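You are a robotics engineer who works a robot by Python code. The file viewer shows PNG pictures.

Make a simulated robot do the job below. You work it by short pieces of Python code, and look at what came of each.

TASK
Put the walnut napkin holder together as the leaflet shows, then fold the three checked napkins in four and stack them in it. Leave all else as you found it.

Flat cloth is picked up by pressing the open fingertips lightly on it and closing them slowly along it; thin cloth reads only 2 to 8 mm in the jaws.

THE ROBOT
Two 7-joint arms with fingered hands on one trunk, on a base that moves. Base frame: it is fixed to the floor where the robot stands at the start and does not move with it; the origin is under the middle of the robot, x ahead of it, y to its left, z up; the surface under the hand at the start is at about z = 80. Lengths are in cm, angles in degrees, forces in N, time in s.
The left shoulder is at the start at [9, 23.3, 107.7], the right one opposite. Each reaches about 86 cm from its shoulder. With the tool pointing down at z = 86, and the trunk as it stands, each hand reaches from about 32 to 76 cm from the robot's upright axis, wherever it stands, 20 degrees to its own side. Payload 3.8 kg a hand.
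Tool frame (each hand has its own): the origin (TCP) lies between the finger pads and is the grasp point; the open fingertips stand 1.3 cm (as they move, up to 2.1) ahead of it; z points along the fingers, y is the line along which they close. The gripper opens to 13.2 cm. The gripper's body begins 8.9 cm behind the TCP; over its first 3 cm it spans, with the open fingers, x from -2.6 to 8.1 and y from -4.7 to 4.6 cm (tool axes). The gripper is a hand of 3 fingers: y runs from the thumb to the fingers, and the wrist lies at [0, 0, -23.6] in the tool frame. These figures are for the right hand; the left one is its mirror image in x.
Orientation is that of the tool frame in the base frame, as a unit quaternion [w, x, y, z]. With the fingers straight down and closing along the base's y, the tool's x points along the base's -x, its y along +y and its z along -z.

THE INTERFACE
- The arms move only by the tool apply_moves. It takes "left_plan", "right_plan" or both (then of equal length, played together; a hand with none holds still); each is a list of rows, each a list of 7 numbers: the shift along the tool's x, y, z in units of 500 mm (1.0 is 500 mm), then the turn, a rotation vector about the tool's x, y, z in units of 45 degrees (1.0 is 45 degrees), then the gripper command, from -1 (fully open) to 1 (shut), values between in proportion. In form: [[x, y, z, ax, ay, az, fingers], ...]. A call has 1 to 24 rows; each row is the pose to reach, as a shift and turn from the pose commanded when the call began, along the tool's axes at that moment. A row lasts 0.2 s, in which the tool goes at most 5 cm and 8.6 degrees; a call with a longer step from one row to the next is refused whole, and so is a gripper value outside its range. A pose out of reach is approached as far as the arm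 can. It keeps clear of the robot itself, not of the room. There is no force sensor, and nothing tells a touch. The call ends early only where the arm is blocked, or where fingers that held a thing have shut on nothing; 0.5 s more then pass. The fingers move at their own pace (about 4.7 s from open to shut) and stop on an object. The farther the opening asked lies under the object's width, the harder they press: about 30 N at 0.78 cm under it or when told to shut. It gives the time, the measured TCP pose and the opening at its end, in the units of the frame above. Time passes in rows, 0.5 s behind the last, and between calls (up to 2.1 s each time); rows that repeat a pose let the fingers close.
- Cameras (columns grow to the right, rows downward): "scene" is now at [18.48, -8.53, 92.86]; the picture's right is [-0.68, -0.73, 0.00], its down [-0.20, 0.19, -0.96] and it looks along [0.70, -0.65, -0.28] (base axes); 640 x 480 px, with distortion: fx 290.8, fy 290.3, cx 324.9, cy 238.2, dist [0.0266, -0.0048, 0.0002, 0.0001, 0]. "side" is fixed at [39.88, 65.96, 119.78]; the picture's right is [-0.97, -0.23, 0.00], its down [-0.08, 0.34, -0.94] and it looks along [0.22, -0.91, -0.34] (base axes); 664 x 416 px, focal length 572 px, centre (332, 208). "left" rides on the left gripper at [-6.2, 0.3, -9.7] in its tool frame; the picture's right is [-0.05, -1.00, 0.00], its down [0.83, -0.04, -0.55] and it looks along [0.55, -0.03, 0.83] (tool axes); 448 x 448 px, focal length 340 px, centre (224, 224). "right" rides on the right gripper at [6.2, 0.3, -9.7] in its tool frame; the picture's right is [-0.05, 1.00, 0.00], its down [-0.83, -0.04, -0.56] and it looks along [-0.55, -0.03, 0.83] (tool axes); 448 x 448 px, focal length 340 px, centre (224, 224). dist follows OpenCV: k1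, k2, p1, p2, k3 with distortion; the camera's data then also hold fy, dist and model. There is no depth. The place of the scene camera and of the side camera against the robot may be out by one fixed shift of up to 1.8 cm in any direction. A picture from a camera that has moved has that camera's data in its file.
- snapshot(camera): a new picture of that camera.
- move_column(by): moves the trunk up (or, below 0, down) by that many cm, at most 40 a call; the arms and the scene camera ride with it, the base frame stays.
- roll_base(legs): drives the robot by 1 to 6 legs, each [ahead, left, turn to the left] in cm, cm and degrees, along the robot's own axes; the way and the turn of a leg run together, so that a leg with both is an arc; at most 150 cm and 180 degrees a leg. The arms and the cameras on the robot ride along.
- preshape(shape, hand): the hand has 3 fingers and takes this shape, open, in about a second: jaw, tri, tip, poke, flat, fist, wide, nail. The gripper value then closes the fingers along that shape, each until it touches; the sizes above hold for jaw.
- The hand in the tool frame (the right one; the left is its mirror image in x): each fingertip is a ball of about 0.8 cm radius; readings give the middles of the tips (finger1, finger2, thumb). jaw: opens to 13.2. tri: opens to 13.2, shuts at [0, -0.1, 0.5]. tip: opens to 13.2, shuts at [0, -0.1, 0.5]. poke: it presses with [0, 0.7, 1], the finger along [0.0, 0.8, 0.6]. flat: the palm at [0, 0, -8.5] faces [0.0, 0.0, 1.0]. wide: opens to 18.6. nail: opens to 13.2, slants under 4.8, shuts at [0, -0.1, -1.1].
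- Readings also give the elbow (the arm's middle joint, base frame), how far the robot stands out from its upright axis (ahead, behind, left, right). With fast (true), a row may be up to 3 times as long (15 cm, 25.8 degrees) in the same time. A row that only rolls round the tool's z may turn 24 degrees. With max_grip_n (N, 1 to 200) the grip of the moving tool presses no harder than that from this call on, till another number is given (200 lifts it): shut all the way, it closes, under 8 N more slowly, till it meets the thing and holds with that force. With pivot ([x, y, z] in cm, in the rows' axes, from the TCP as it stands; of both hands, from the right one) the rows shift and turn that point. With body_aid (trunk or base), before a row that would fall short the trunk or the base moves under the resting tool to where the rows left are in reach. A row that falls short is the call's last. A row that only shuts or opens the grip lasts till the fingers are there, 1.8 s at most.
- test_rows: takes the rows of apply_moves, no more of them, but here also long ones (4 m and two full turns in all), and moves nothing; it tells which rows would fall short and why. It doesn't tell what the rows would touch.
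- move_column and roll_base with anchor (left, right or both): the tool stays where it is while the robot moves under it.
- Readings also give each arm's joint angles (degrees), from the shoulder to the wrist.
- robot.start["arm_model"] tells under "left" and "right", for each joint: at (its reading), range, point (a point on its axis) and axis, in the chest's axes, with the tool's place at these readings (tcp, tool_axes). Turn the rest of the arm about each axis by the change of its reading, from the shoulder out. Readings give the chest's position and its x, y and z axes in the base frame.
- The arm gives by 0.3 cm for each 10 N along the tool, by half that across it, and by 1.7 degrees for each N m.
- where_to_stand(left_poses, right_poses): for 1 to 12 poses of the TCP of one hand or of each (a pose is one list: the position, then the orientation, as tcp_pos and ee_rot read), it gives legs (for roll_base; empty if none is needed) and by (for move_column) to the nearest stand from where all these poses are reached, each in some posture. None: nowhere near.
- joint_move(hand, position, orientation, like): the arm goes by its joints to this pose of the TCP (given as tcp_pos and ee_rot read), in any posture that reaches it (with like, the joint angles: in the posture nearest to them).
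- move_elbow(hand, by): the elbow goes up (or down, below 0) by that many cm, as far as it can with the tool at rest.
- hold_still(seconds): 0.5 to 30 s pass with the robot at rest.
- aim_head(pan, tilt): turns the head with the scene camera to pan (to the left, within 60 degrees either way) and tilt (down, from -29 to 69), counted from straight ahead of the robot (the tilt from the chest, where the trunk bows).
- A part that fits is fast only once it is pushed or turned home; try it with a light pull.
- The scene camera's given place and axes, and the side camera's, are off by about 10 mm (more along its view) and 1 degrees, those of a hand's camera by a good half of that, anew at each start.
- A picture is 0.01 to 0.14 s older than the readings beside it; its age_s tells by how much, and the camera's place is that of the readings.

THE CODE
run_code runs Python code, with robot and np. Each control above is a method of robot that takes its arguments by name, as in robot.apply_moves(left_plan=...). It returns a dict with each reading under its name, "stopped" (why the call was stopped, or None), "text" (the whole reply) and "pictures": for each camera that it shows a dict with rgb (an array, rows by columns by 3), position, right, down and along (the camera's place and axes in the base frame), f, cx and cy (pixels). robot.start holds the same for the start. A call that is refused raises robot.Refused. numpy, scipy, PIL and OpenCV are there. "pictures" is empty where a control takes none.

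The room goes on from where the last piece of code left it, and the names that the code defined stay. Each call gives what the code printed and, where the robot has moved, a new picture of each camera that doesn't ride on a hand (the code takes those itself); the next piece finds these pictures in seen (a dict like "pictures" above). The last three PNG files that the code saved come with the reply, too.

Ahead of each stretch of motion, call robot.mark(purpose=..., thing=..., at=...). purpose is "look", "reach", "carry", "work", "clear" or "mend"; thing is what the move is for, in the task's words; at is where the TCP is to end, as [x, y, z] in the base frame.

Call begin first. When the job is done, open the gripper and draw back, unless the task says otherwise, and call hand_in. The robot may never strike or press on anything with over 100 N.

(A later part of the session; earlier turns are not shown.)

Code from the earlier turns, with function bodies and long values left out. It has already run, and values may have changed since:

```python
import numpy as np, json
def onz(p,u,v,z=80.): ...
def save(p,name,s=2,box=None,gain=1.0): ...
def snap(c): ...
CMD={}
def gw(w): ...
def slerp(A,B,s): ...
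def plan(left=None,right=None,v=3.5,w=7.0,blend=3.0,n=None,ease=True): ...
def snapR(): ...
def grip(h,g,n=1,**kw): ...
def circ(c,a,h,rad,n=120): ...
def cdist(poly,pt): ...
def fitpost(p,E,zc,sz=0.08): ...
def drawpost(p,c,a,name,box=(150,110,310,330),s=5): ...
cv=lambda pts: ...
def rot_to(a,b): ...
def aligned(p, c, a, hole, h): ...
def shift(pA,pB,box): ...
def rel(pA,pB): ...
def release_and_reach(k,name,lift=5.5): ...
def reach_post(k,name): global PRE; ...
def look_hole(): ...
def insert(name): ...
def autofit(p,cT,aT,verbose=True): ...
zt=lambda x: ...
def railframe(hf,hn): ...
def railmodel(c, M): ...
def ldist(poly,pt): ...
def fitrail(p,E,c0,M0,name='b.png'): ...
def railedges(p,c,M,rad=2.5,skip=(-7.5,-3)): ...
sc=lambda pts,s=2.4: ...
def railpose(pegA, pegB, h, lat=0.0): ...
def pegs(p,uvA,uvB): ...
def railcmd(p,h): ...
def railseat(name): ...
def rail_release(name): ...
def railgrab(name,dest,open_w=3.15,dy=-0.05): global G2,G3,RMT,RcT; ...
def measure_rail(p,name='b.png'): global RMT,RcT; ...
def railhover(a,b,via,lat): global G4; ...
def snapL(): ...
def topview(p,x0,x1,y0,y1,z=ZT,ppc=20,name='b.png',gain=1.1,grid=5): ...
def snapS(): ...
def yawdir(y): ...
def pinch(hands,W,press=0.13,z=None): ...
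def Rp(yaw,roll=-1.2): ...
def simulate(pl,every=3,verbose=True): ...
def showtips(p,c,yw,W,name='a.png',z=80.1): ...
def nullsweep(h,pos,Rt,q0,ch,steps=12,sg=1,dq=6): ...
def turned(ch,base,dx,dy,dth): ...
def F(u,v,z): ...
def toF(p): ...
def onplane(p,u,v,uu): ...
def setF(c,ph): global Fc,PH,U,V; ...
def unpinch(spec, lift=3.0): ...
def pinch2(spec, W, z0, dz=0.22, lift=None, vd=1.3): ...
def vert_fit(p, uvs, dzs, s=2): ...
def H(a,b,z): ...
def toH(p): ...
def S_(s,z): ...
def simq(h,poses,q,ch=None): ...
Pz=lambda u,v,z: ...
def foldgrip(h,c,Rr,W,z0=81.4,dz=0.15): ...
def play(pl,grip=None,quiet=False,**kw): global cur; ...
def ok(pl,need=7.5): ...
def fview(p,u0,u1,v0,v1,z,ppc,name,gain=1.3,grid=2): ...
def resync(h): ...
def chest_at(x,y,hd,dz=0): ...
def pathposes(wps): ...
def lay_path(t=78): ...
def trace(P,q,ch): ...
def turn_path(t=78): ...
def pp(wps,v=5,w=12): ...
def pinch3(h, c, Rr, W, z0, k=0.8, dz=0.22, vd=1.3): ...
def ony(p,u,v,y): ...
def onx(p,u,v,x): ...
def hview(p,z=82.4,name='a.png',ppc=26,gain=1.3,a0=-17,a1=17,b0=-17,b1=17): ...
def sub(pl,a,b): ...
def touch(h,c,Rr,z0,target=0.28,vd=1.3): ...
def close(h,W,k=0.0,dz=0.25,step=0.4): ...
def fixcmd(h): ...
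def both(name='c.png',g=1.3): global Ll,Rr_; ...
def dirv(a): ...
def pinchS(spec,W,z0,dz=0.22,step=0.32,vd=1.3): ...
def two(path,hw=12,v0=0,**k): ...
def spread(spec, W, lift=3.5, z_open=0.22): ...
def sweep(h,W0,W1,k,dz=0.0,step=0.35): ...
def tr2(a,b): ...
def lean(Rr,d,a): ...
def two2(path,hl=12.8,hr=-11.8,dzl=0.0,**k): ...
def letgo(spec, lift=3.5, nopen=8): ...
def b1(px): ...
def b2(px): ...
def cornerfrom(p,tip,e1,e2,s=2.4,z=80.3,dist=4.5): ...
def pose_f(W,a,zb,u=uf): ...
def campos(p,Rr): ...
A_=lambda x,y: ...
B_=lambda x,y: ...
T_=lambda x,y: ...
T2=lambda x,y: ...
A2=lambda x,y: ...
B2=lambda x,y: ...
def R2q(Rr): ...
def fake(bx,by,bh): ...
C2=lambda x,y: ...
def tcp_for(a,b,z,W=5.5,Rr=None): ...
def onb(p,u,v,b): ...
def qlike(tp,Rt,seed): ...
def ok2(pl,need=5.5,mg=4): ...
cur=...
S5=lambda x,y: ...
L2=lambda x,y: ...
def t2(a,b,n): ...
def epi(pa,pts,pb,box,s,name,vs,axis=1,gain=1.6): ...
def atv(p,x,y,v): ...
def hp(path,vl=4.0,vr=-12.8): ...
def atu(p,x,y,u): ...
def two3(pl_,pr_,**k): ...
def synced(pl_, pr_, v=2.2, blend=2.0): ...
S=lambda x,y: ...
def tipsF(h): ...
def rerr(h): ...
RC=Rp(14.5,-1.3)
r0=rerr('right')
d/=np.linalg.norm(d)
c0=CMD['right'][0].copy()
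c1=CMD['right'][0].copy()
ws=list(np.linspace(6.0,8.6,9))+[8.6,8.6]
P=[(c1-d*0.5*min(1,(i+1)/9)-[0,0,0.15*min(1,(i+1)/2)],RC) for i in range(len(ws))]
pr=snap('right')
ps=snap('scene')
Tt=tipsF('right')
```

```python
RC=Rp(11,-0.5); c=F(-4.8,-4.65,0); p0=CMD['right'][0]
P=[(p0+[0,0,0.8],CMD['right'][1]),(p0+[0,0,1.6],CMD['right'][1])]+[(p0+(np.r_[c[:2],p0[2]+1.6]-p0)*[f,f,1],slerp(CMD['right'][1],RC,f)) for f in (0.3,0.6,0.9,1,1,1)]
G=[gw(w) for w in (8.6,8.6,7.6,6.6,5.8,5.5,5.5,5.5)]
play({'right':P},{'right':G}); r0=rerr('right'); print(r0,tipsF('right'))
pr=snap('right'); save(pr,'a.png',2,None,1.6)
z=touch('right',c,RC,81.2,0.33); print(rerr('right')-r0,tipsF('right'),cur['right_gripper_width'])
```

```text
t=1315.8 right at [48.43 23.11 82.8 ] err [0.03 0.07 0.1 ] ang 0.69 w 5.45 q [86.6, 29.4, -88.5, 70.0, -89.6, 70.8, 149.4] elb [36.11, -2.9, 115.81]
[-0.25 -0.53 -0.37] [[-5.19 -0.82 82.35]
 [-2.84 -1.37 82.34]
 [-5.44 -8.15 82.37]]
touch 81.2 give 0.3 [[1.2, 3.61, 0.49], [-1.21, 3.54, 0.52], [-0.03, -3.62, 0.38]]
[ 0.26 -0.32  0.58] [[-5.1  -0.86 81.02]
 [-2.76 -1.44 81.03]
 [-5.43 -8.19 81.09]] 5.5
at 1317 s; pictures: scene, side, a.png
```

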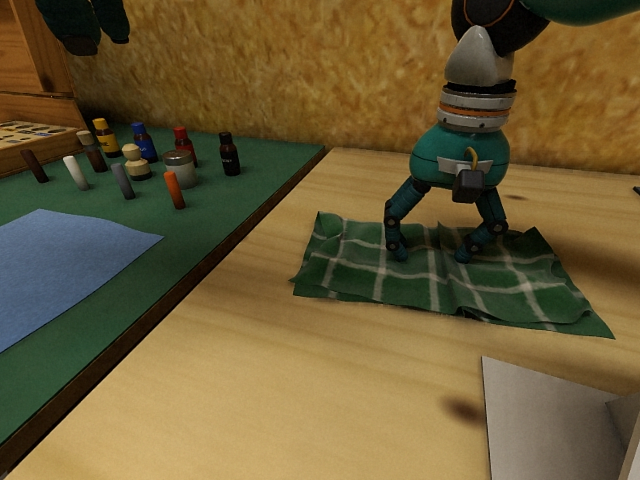

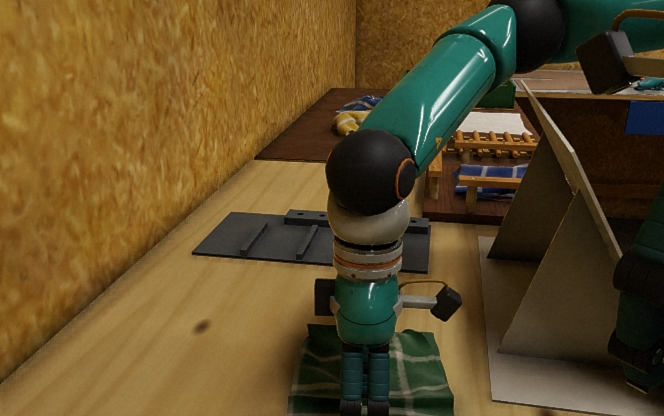

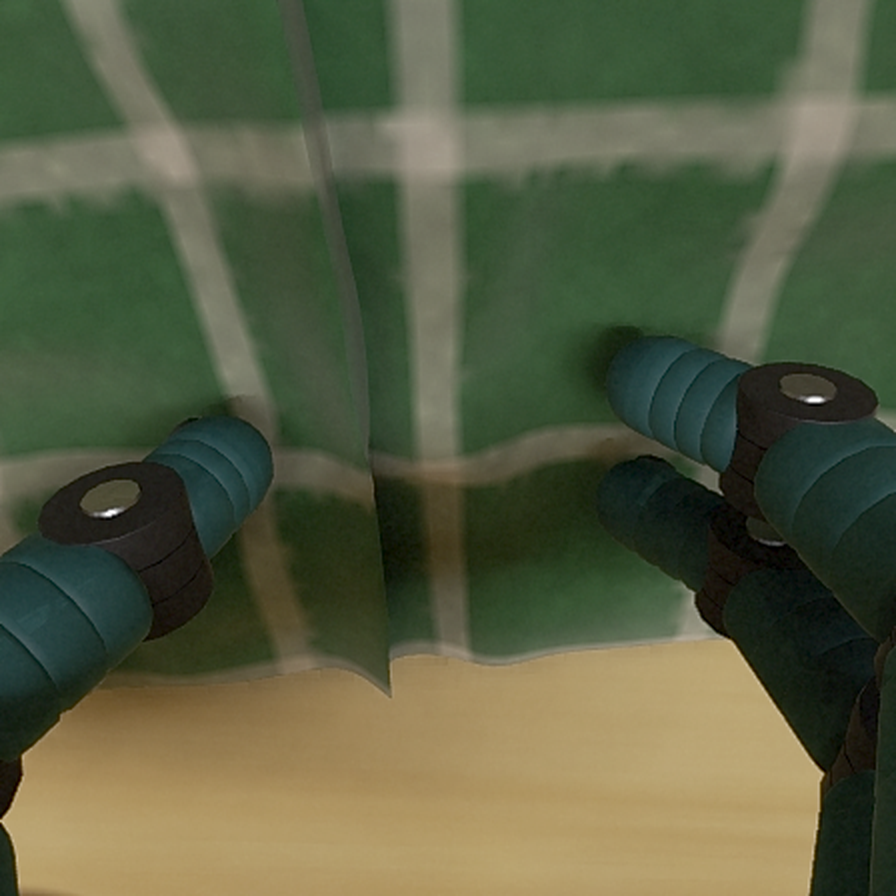

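```python
p0=CMD['right'][0]; d=RC[:,1].copy(); d[2]=0; d/=np.linalg.norm(d)
ws=list(np.linspace(5.9,8.4,8))+[8.4]
play({'right':[(p0-[0,0,0.05],RC)]*len(ws)},{'right':[gw(w) for w in ws]}); print(rerr('right')-r0,tipsF('right'))
pr=snap('right'); ps=snap('scene'); save(pr,'a.png',2,None,1.6); save(ps,'b.png',3.3,(260,130,640,350),1.5)
```

```text
t=1319.4 right at [48.52 23.1  81.45] err [0.12 0.06 0.3 ] ang 0.92 w 8.32 q [85.6, 28.1, -89.2, 68.3, -90.5, 70.0, 149.6] elb [36.0, -2.39, 115.0]
[ 0.6  -0.29  0.58] [[-4.76  0.38 80.99]
 [-2.47 -0.24 80.89]
 [-5.68 -9.38 81.  ]]
at 1320 s; pictures: scene, side, a.png, b.png
```

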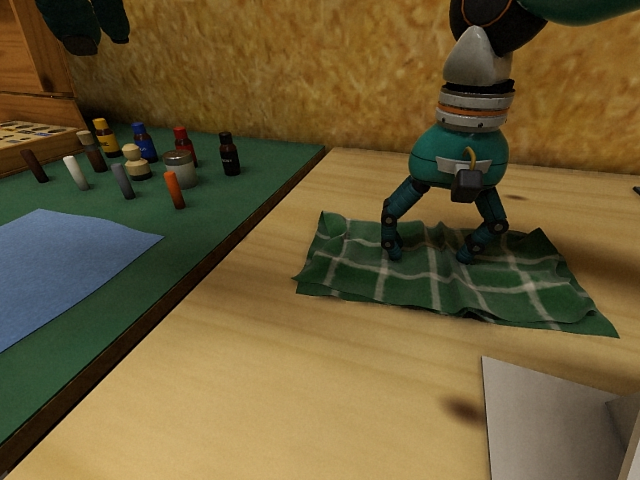

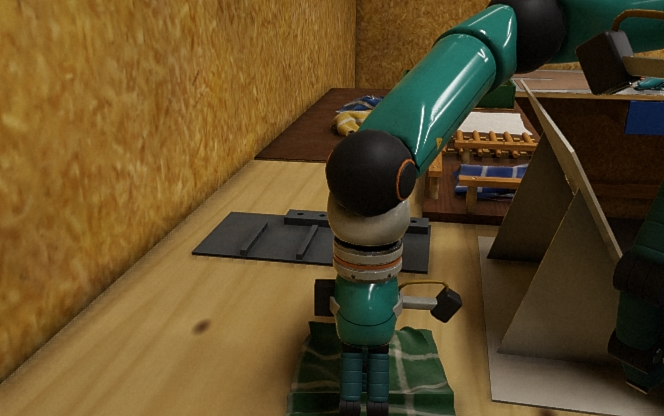

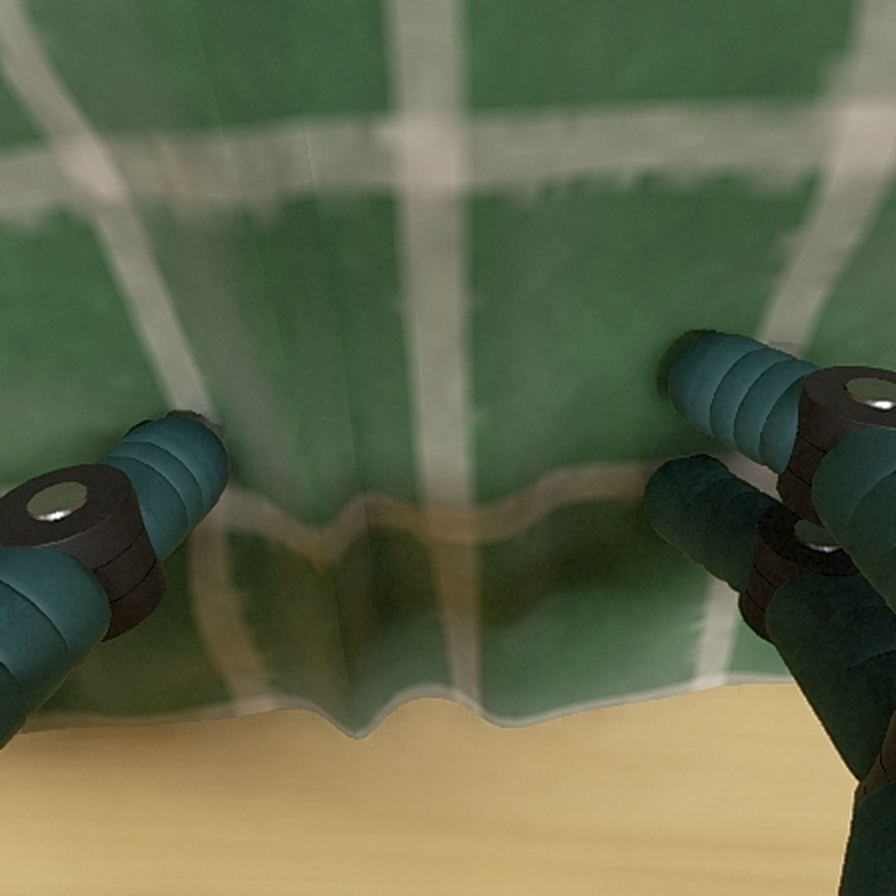

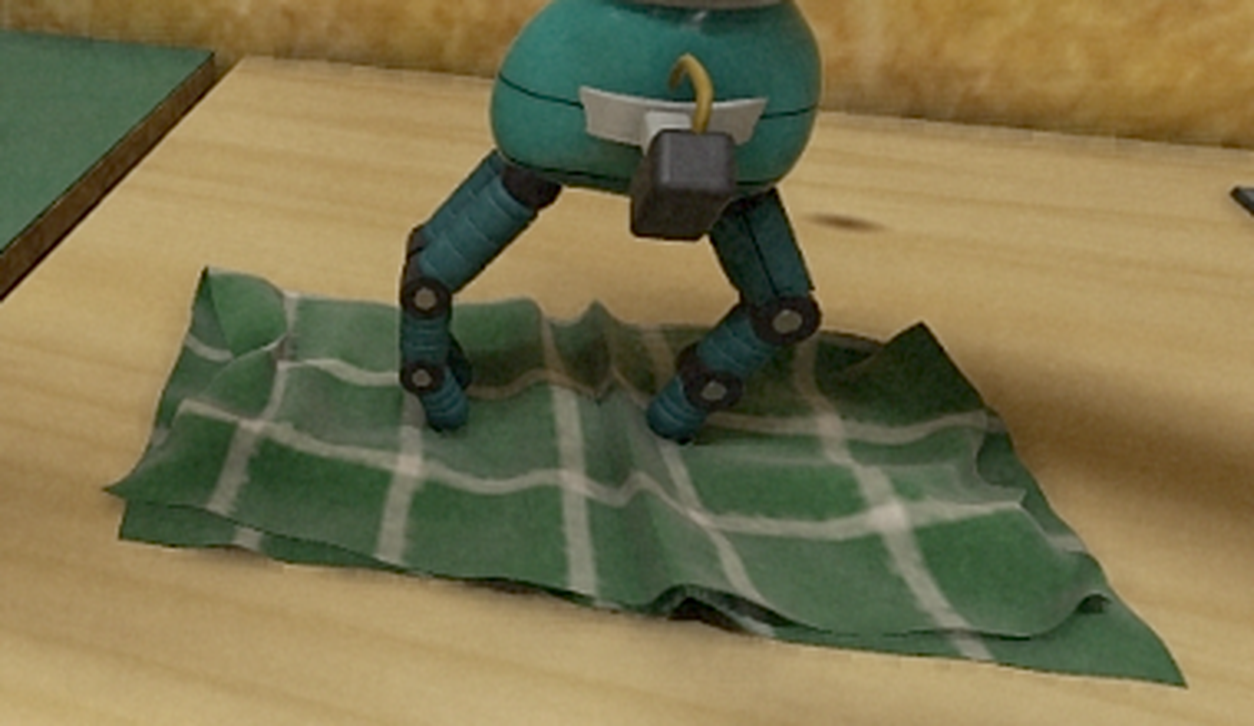

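```python
a=onz(pr,428/2,150/2,80.9); b=onz(pr,447/2,520/2,81.2); print(toF(a),toF(b))
m=a+(b-a)*((-4.8-toF(a)[0])/(toF(b)[0]-toF(a)[0])); print(toF(m))
RC=Rp(11,0.0); c=m.copy(); c[2]=0; p0=CMD['right'][0]
P=[(p0+[0,0,0.9],CMD['right'][1]),(p0+[0,0,2.0],CMD['right'][1])]+[(p0+(np.r_[c[:2],p0[2]+2.0]-p0)*[f,f,1],slerp(CMD['right'][1],RC,f)) for f in (0.3,0.6,0.9,1,1,1,1)]
G=[gw(w) for w in (8.4,8.4,7.4,6.4,5.4,4.6,4.4,4.4,4.4)]
robot.mark(purpose='work',thing='green napkin, second fold',at=list(np.r_[c[:2],81.3]))
play({'right':P},{'right':G}); r0=rerr('right'); print(r0,tipsF('right'))
z=touch('right',c,RC,81.15,0.35); print(rerr('right')-r0,tipsF('right'),cur['right_gripper_width'])
pr=snap('right'); save(pr,'a.png',2,None,1.6)
```

```text
[-9.  -3.8 80.9] [-2.6 -5.3 81.2]
[-4.8 -4.8 81.1]
t=1322.0 right at [48.4  22.98 83.24] err [-0.03  0.08  0.09] ang 0.84 w 4.4 q [87.1, 29.7, -88.6, 70.8, -89.9, 71.4, 150.6] elb [36.19, -3.0, 116.1]
[-0.04 -0.81  0.22] [[-5.32 -1.46 82.59]
 [-3.01 -2.06 82.72]
 [-5.54 -7.78 82.87]]
touch 81.15 give 0.34 [[1.19, 2.89, 0.53], [-1.12, 2.9, 0.48], [0.06, -3.15, 0.37]]
[-0.23 -0.02  0.  ] [[-5.27 -1.59 80.96]
 [-3.01 -2.07 81.04]
 [-5.45 -7.73 81.1 ]] 4.45
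at 1323 s; pictures: scene, side, a.png
```

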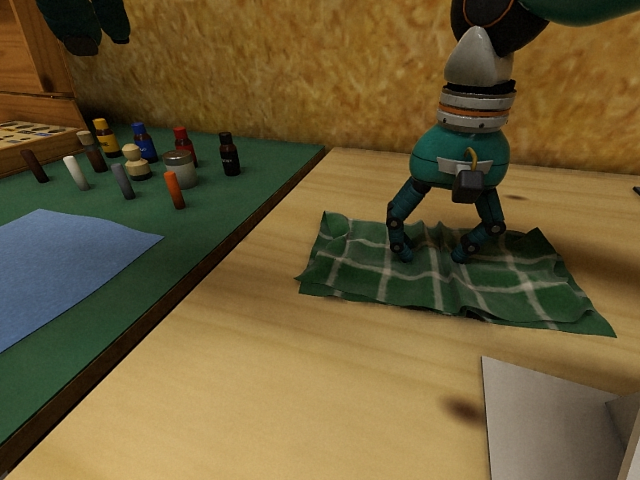

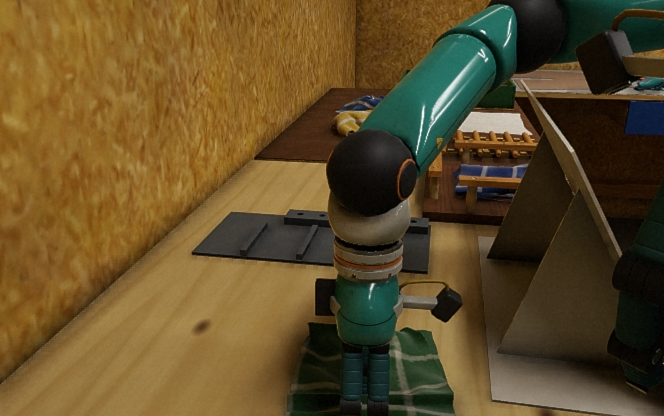

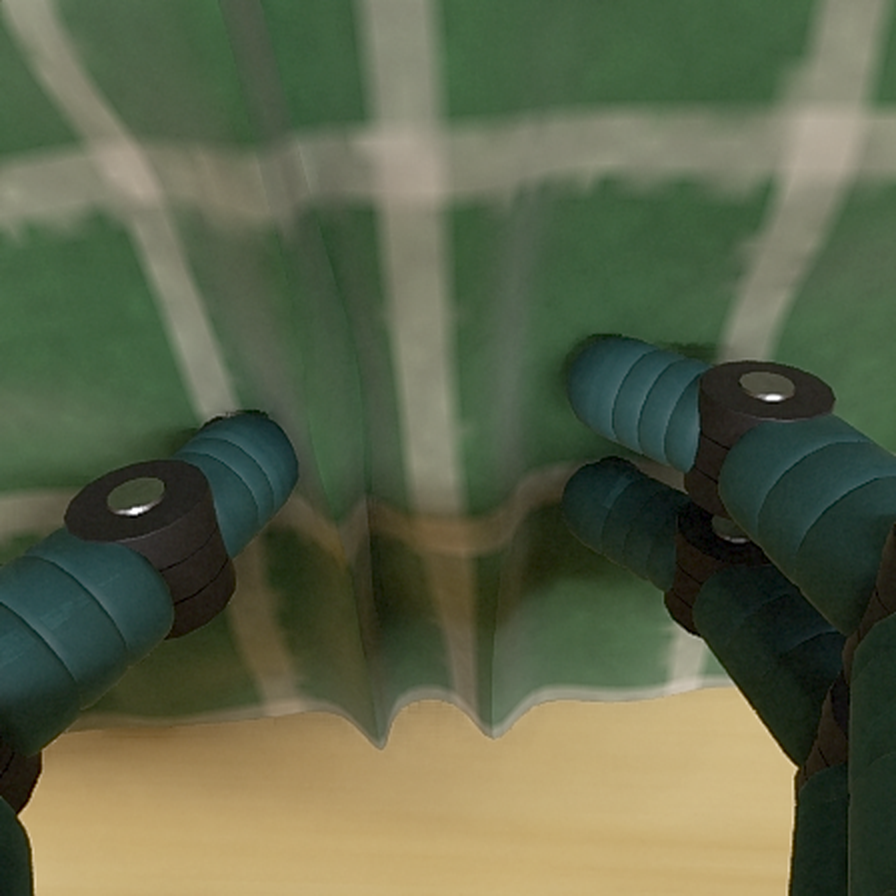

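```python
for nm,x,y,z in (('valley',368,490,80.7),('valley near',345,340,80.7),('crest',340,545,81.8),('mid stripe',440,545,81.6),('mid near',412,165,81),('foot',560,475,80.7),('next stripe',215,400,80.7),('left stripe',750,330,80.6)): print(nm,toF(onz(pr,x/2,y/2,z)))
ps=snap('scene'); save(ps,'b.png',7,(380,200,530,335),1.6)
```

```text
valley [-3.4 -6.7 80.7]
valley near [-6.5 -6.  80.7]
crest [-3.1 -7.2 81.8]
mid stripe [-2.4 -5.5 81.6]
mid near [-9.  -4.1 81. ]
foot [-2.8 -3.  80.7]
next stripe [-6.  -8.6 80.7]
left stripe [-4.9  0.6 80.6]
at 1323 s; pictures: b.png
```

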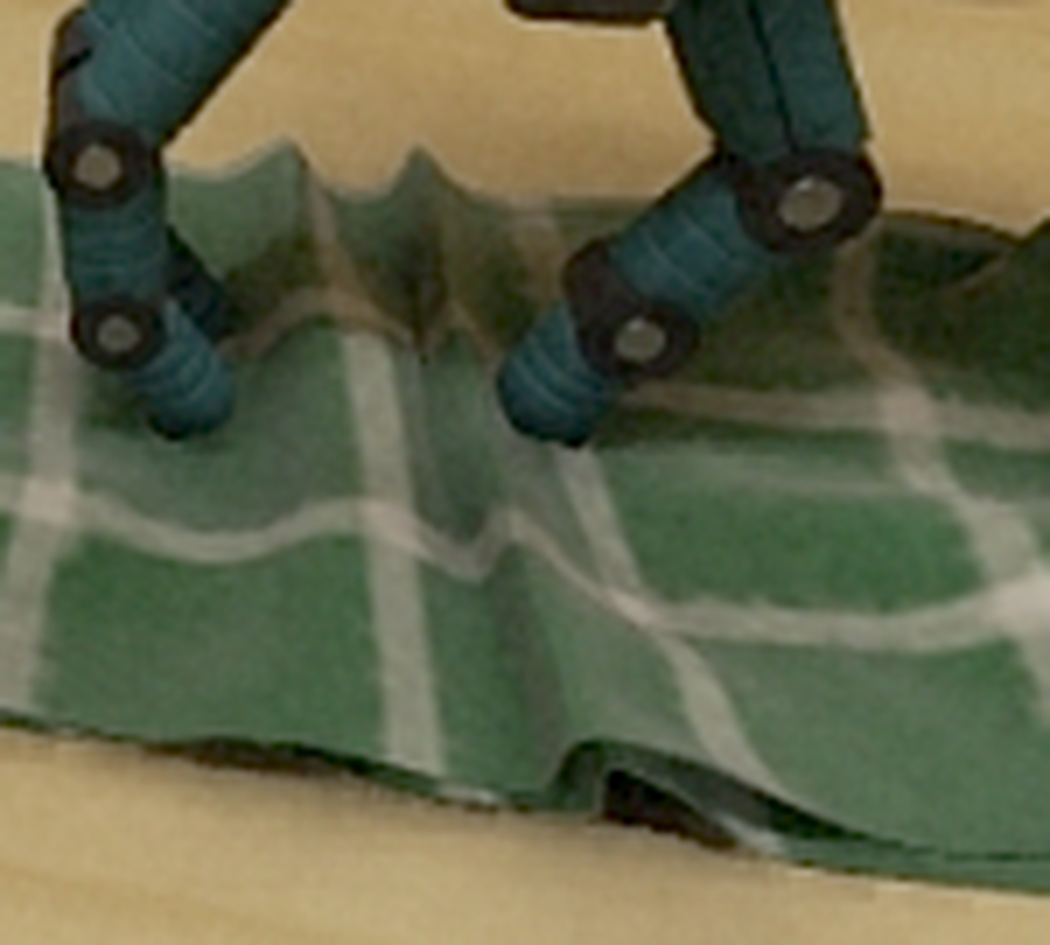

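```python
c=F(-4.7,-4.4,0); p0=CMD['right'][0]; RC=Rp(11,-0.3)
P=[(p0+[0,0,1.0],CMD['right'][1]),(p0+[0,0,2.4],CMD['right'][1])]+[(p0+(np.r_[c[:2],p0[2]+2.4]-p0)*[f,f,1],slerp(CMD['right'][1],RC,f)) for f in (0.4,0.8,1,1,1)]
G=[gw(w) for w in (4.4,4.4,3.6,3.0,3.0,3.0,3.0)]
play({'right':P},{'right':G}); r0=rerr('right'); print(r0,tipsF('right'))
z=touch('right',c,RC,81.15,0.35); print(rerr('right')-r0,tipsF('right'),cur['right_gripper_width'])
pr=snap('right'); save(pr,'a.png',2,None,1.6); ps=snap('scene'); save(ps,'b.png',7,(380,200,530,335),1.6)
```

```text
t=1324.8 right at [48.38 23.37 83.64] err [-0.01  0.06  0.09] ang 0.88 w 2.98 q [87.4, 29.3, -88.3, 70.4, -89.7, 71.8, 150.7] elb [36.21, -2.71, 116.2]
[ 0.26 -0.81  0.21] [[-5.43 -1.98 83.09]
 [-2.99 -2.41 83.13]
 [-5.16 -6.58 83.24]]
touch 81.15 give 0.36 [[1.23, 2.15, 0.53], [-1.24, 2.25, 0.53], [0.01, -2.36, 0.38]]
[-0.11 -0.01  0.  ] [[-5.38 -1.95 80.97]
 [-2.95 -2.37 81.  ]
 [-5.15 -6.61 81.12]] 3.05
at 1326 s; pictures: scene, side, a.png, b.png
```

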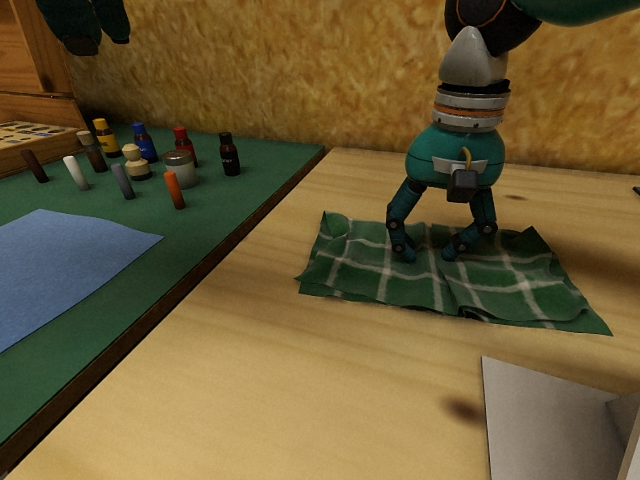

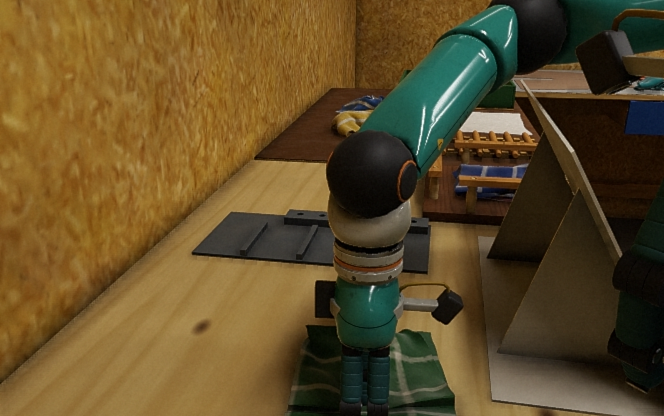

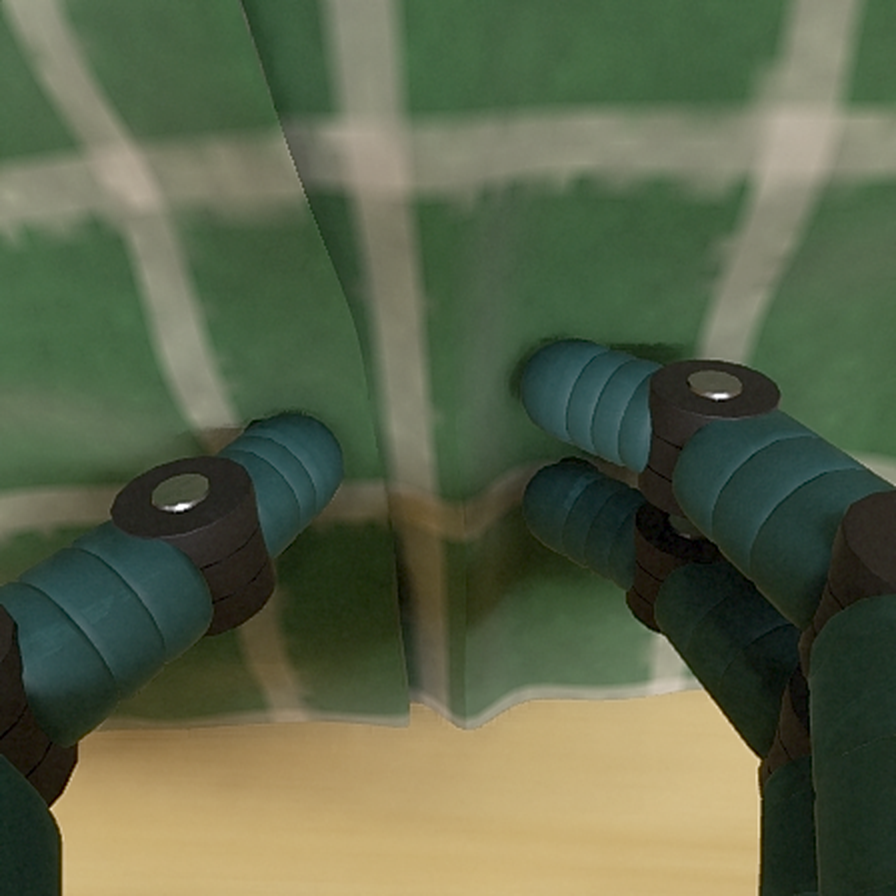

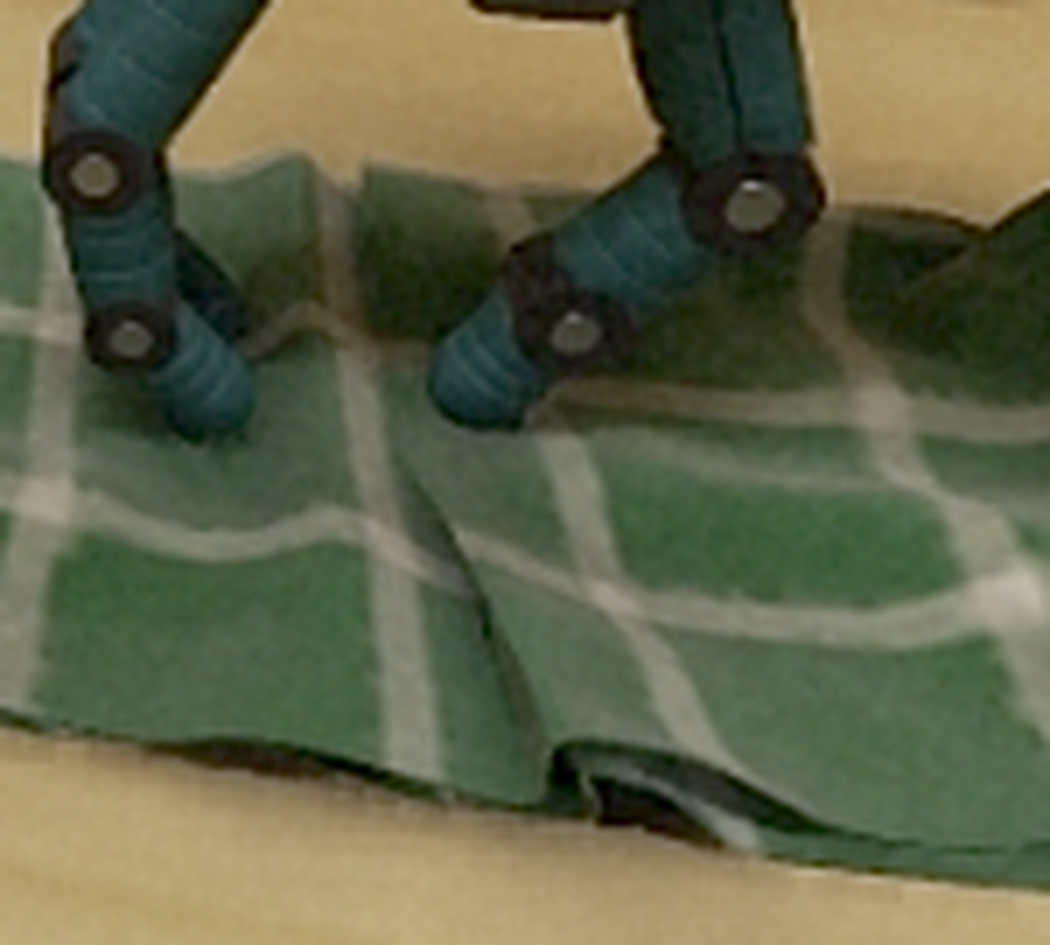

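```python
close('right',3.0,0.0,dz=0.2,step=0.35)
pr=snap('right'); save(pr,'a.png',2,None,1.6); ps=snap('scene'); save(ps,'b.png',7,(370,200,520,335),1.6)
```

```text
t=1328.9 right at [48.46 23.42 81.37] err [0.07 0.11 0.42] ang 0.97 w 0.95 q [85.6, 27.5, -89.1, 67.7, -90.8, 70.1, 149.8] elb [35.92, -2.1, 114.89]
[[1.25, 0.83, 0.3], [-1.21, 0.64, 0.3], [-0.02, -0.61, -0.04]]
at 1329 s; pictures: scene, side, a.png, b.png
```

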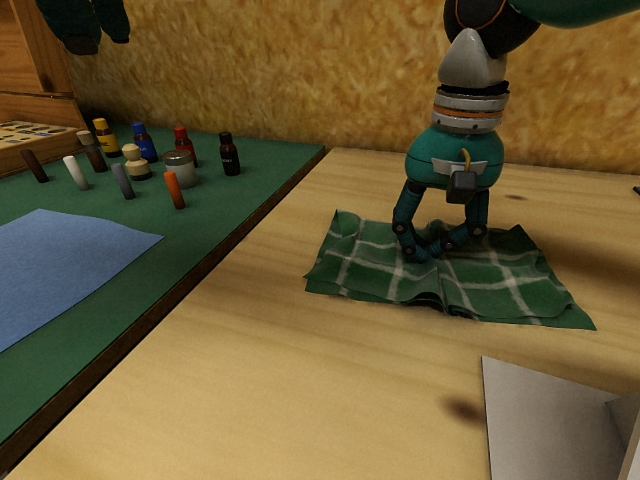

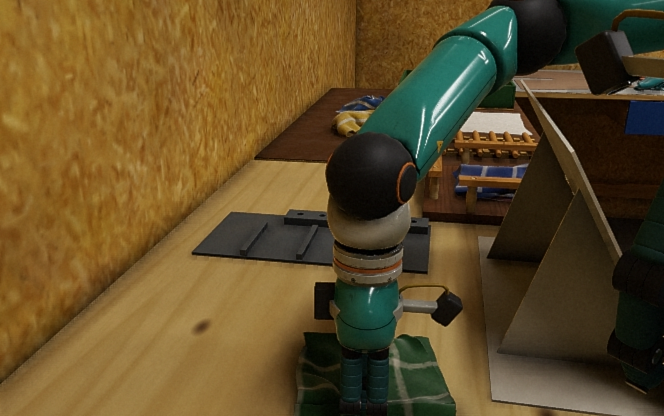

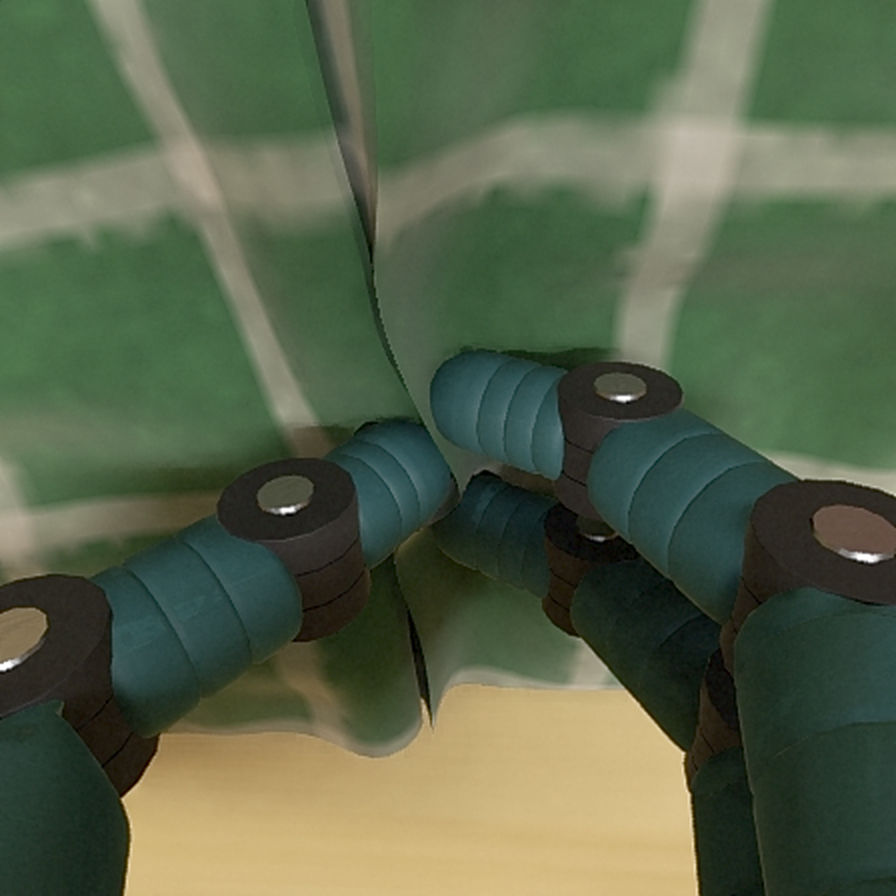

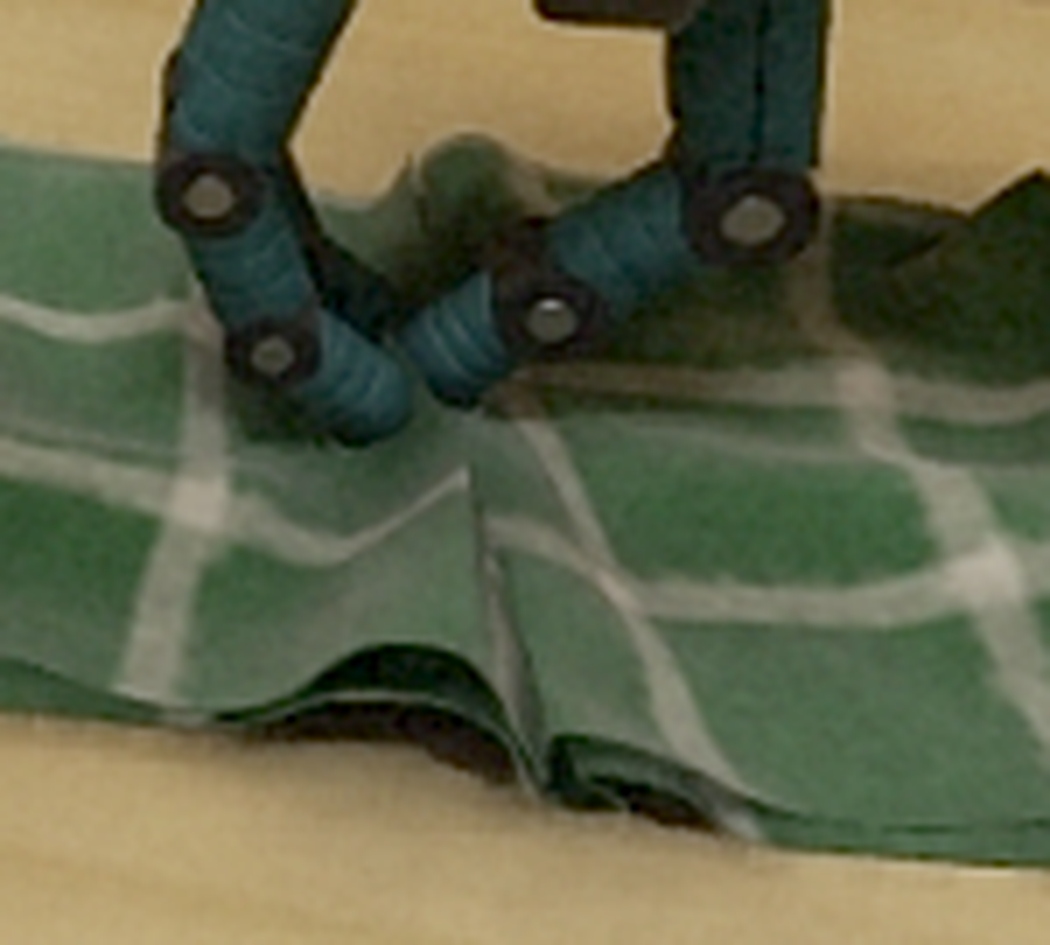

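```python
robot.mark(purpose='work',thing='green napkin, second fold',at=list(np.r_[c[:2],86]))
play(plan(right=[(np.r_[c[:2],86.0],RC)],v=0.9)); print(cur['right_fingertips'])
pr=snap('right'); save(pr,'a.png',2,None,1.6); ps=snap('scene'); save(ps,'b.png',4,(300,130,600,350),1.6)
```

```text
t=1330.8 right at [48.36 23.32 86.12] err [-0.03  0.01  0.12] ang 0.86 w 0.9 q [89.3, 30.9, -87.2, 72.6, -88.6, 73.8, 151.4] elb [36.3, -3.2, 117.7]
[[1.23, 0.58, 0.36], [-1.16, 0.65, 0.08], [-0.02, -0.61, -0.04]]
at 1331 s; pictures: scene, side, a.png, b.png
```

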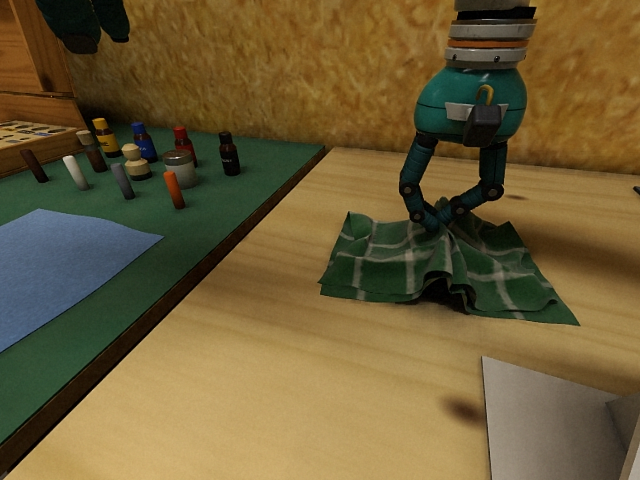

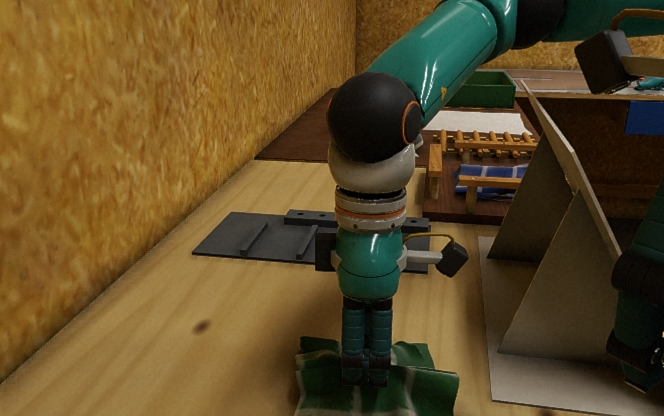

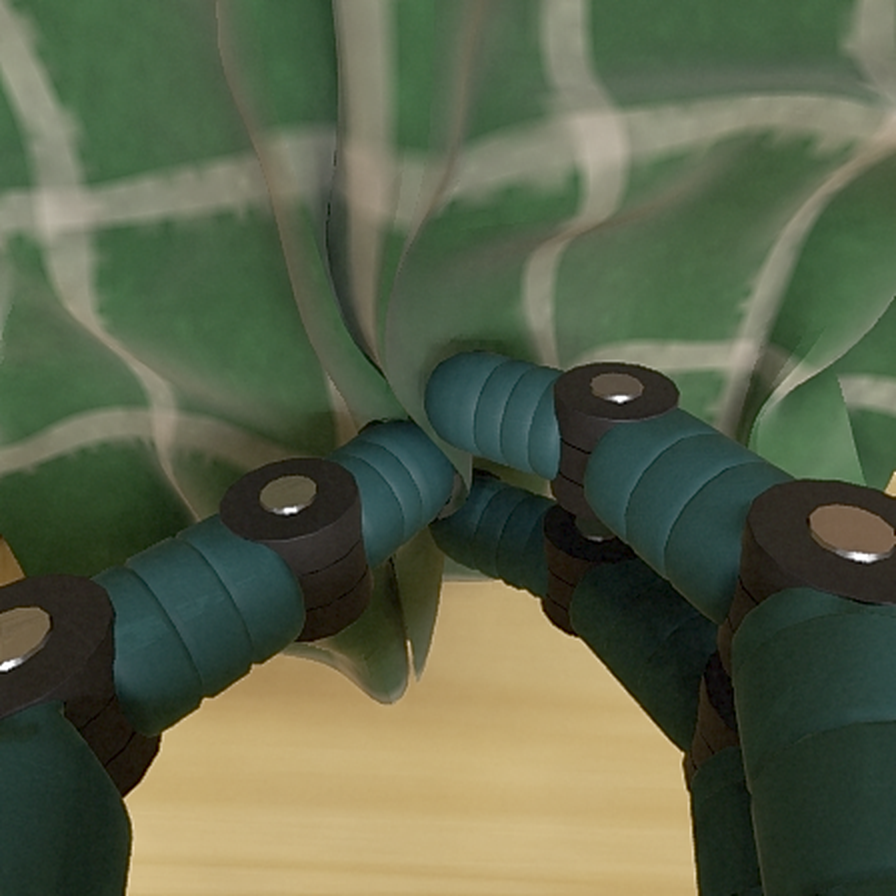

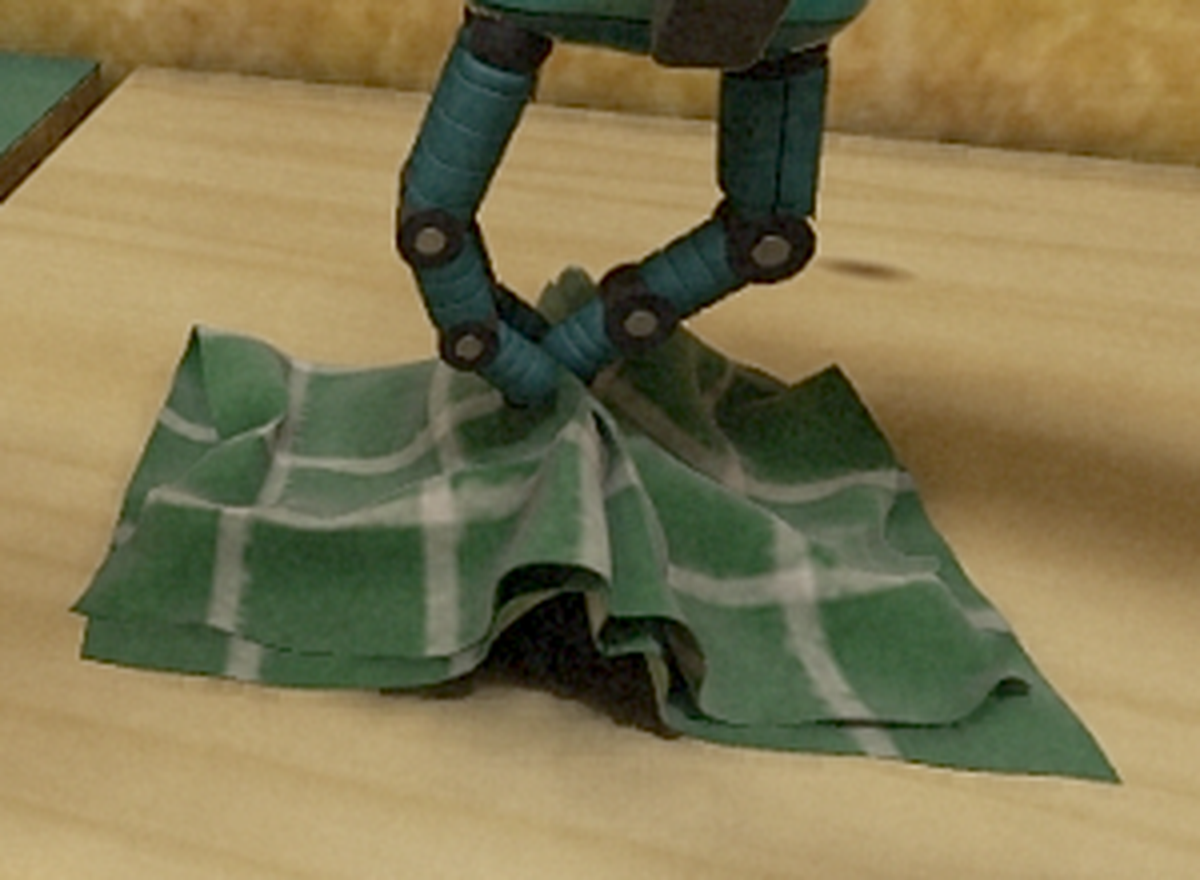

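```python
play(plan(right=[(np.r_[c[:2],100.0],RC)],v=1.5)); print(cur['right_fingertips'])
robot.hold_still(seconds=0.5)
pr=snap('right'); save(pr,'a.png',2,None,1.6); ps=snap('scene'); save(ps,'b.png',4,(320,20,620,300),1.6); pS=snap('side'); save(pS,'c.png',4,(260,176,520,416),1.6)
```

```text
t=1334.2 right at [ 48.3   23.36 100.06] err [-0.09  0.05  0.06] ang 0.73 w 0.9 q [100.4, 36.4, -81.1, 75.8, -80.3, 85.8, 151.3] elb [36.1, -4.2, 125.12]
[[1.23, 0.58, 0.36], [-1.16, 0.65, 0.08], [-0.02, -0.61, -0.04]]
at 1335 s; pictures: scene, side, a.png, b.png, c.png
```

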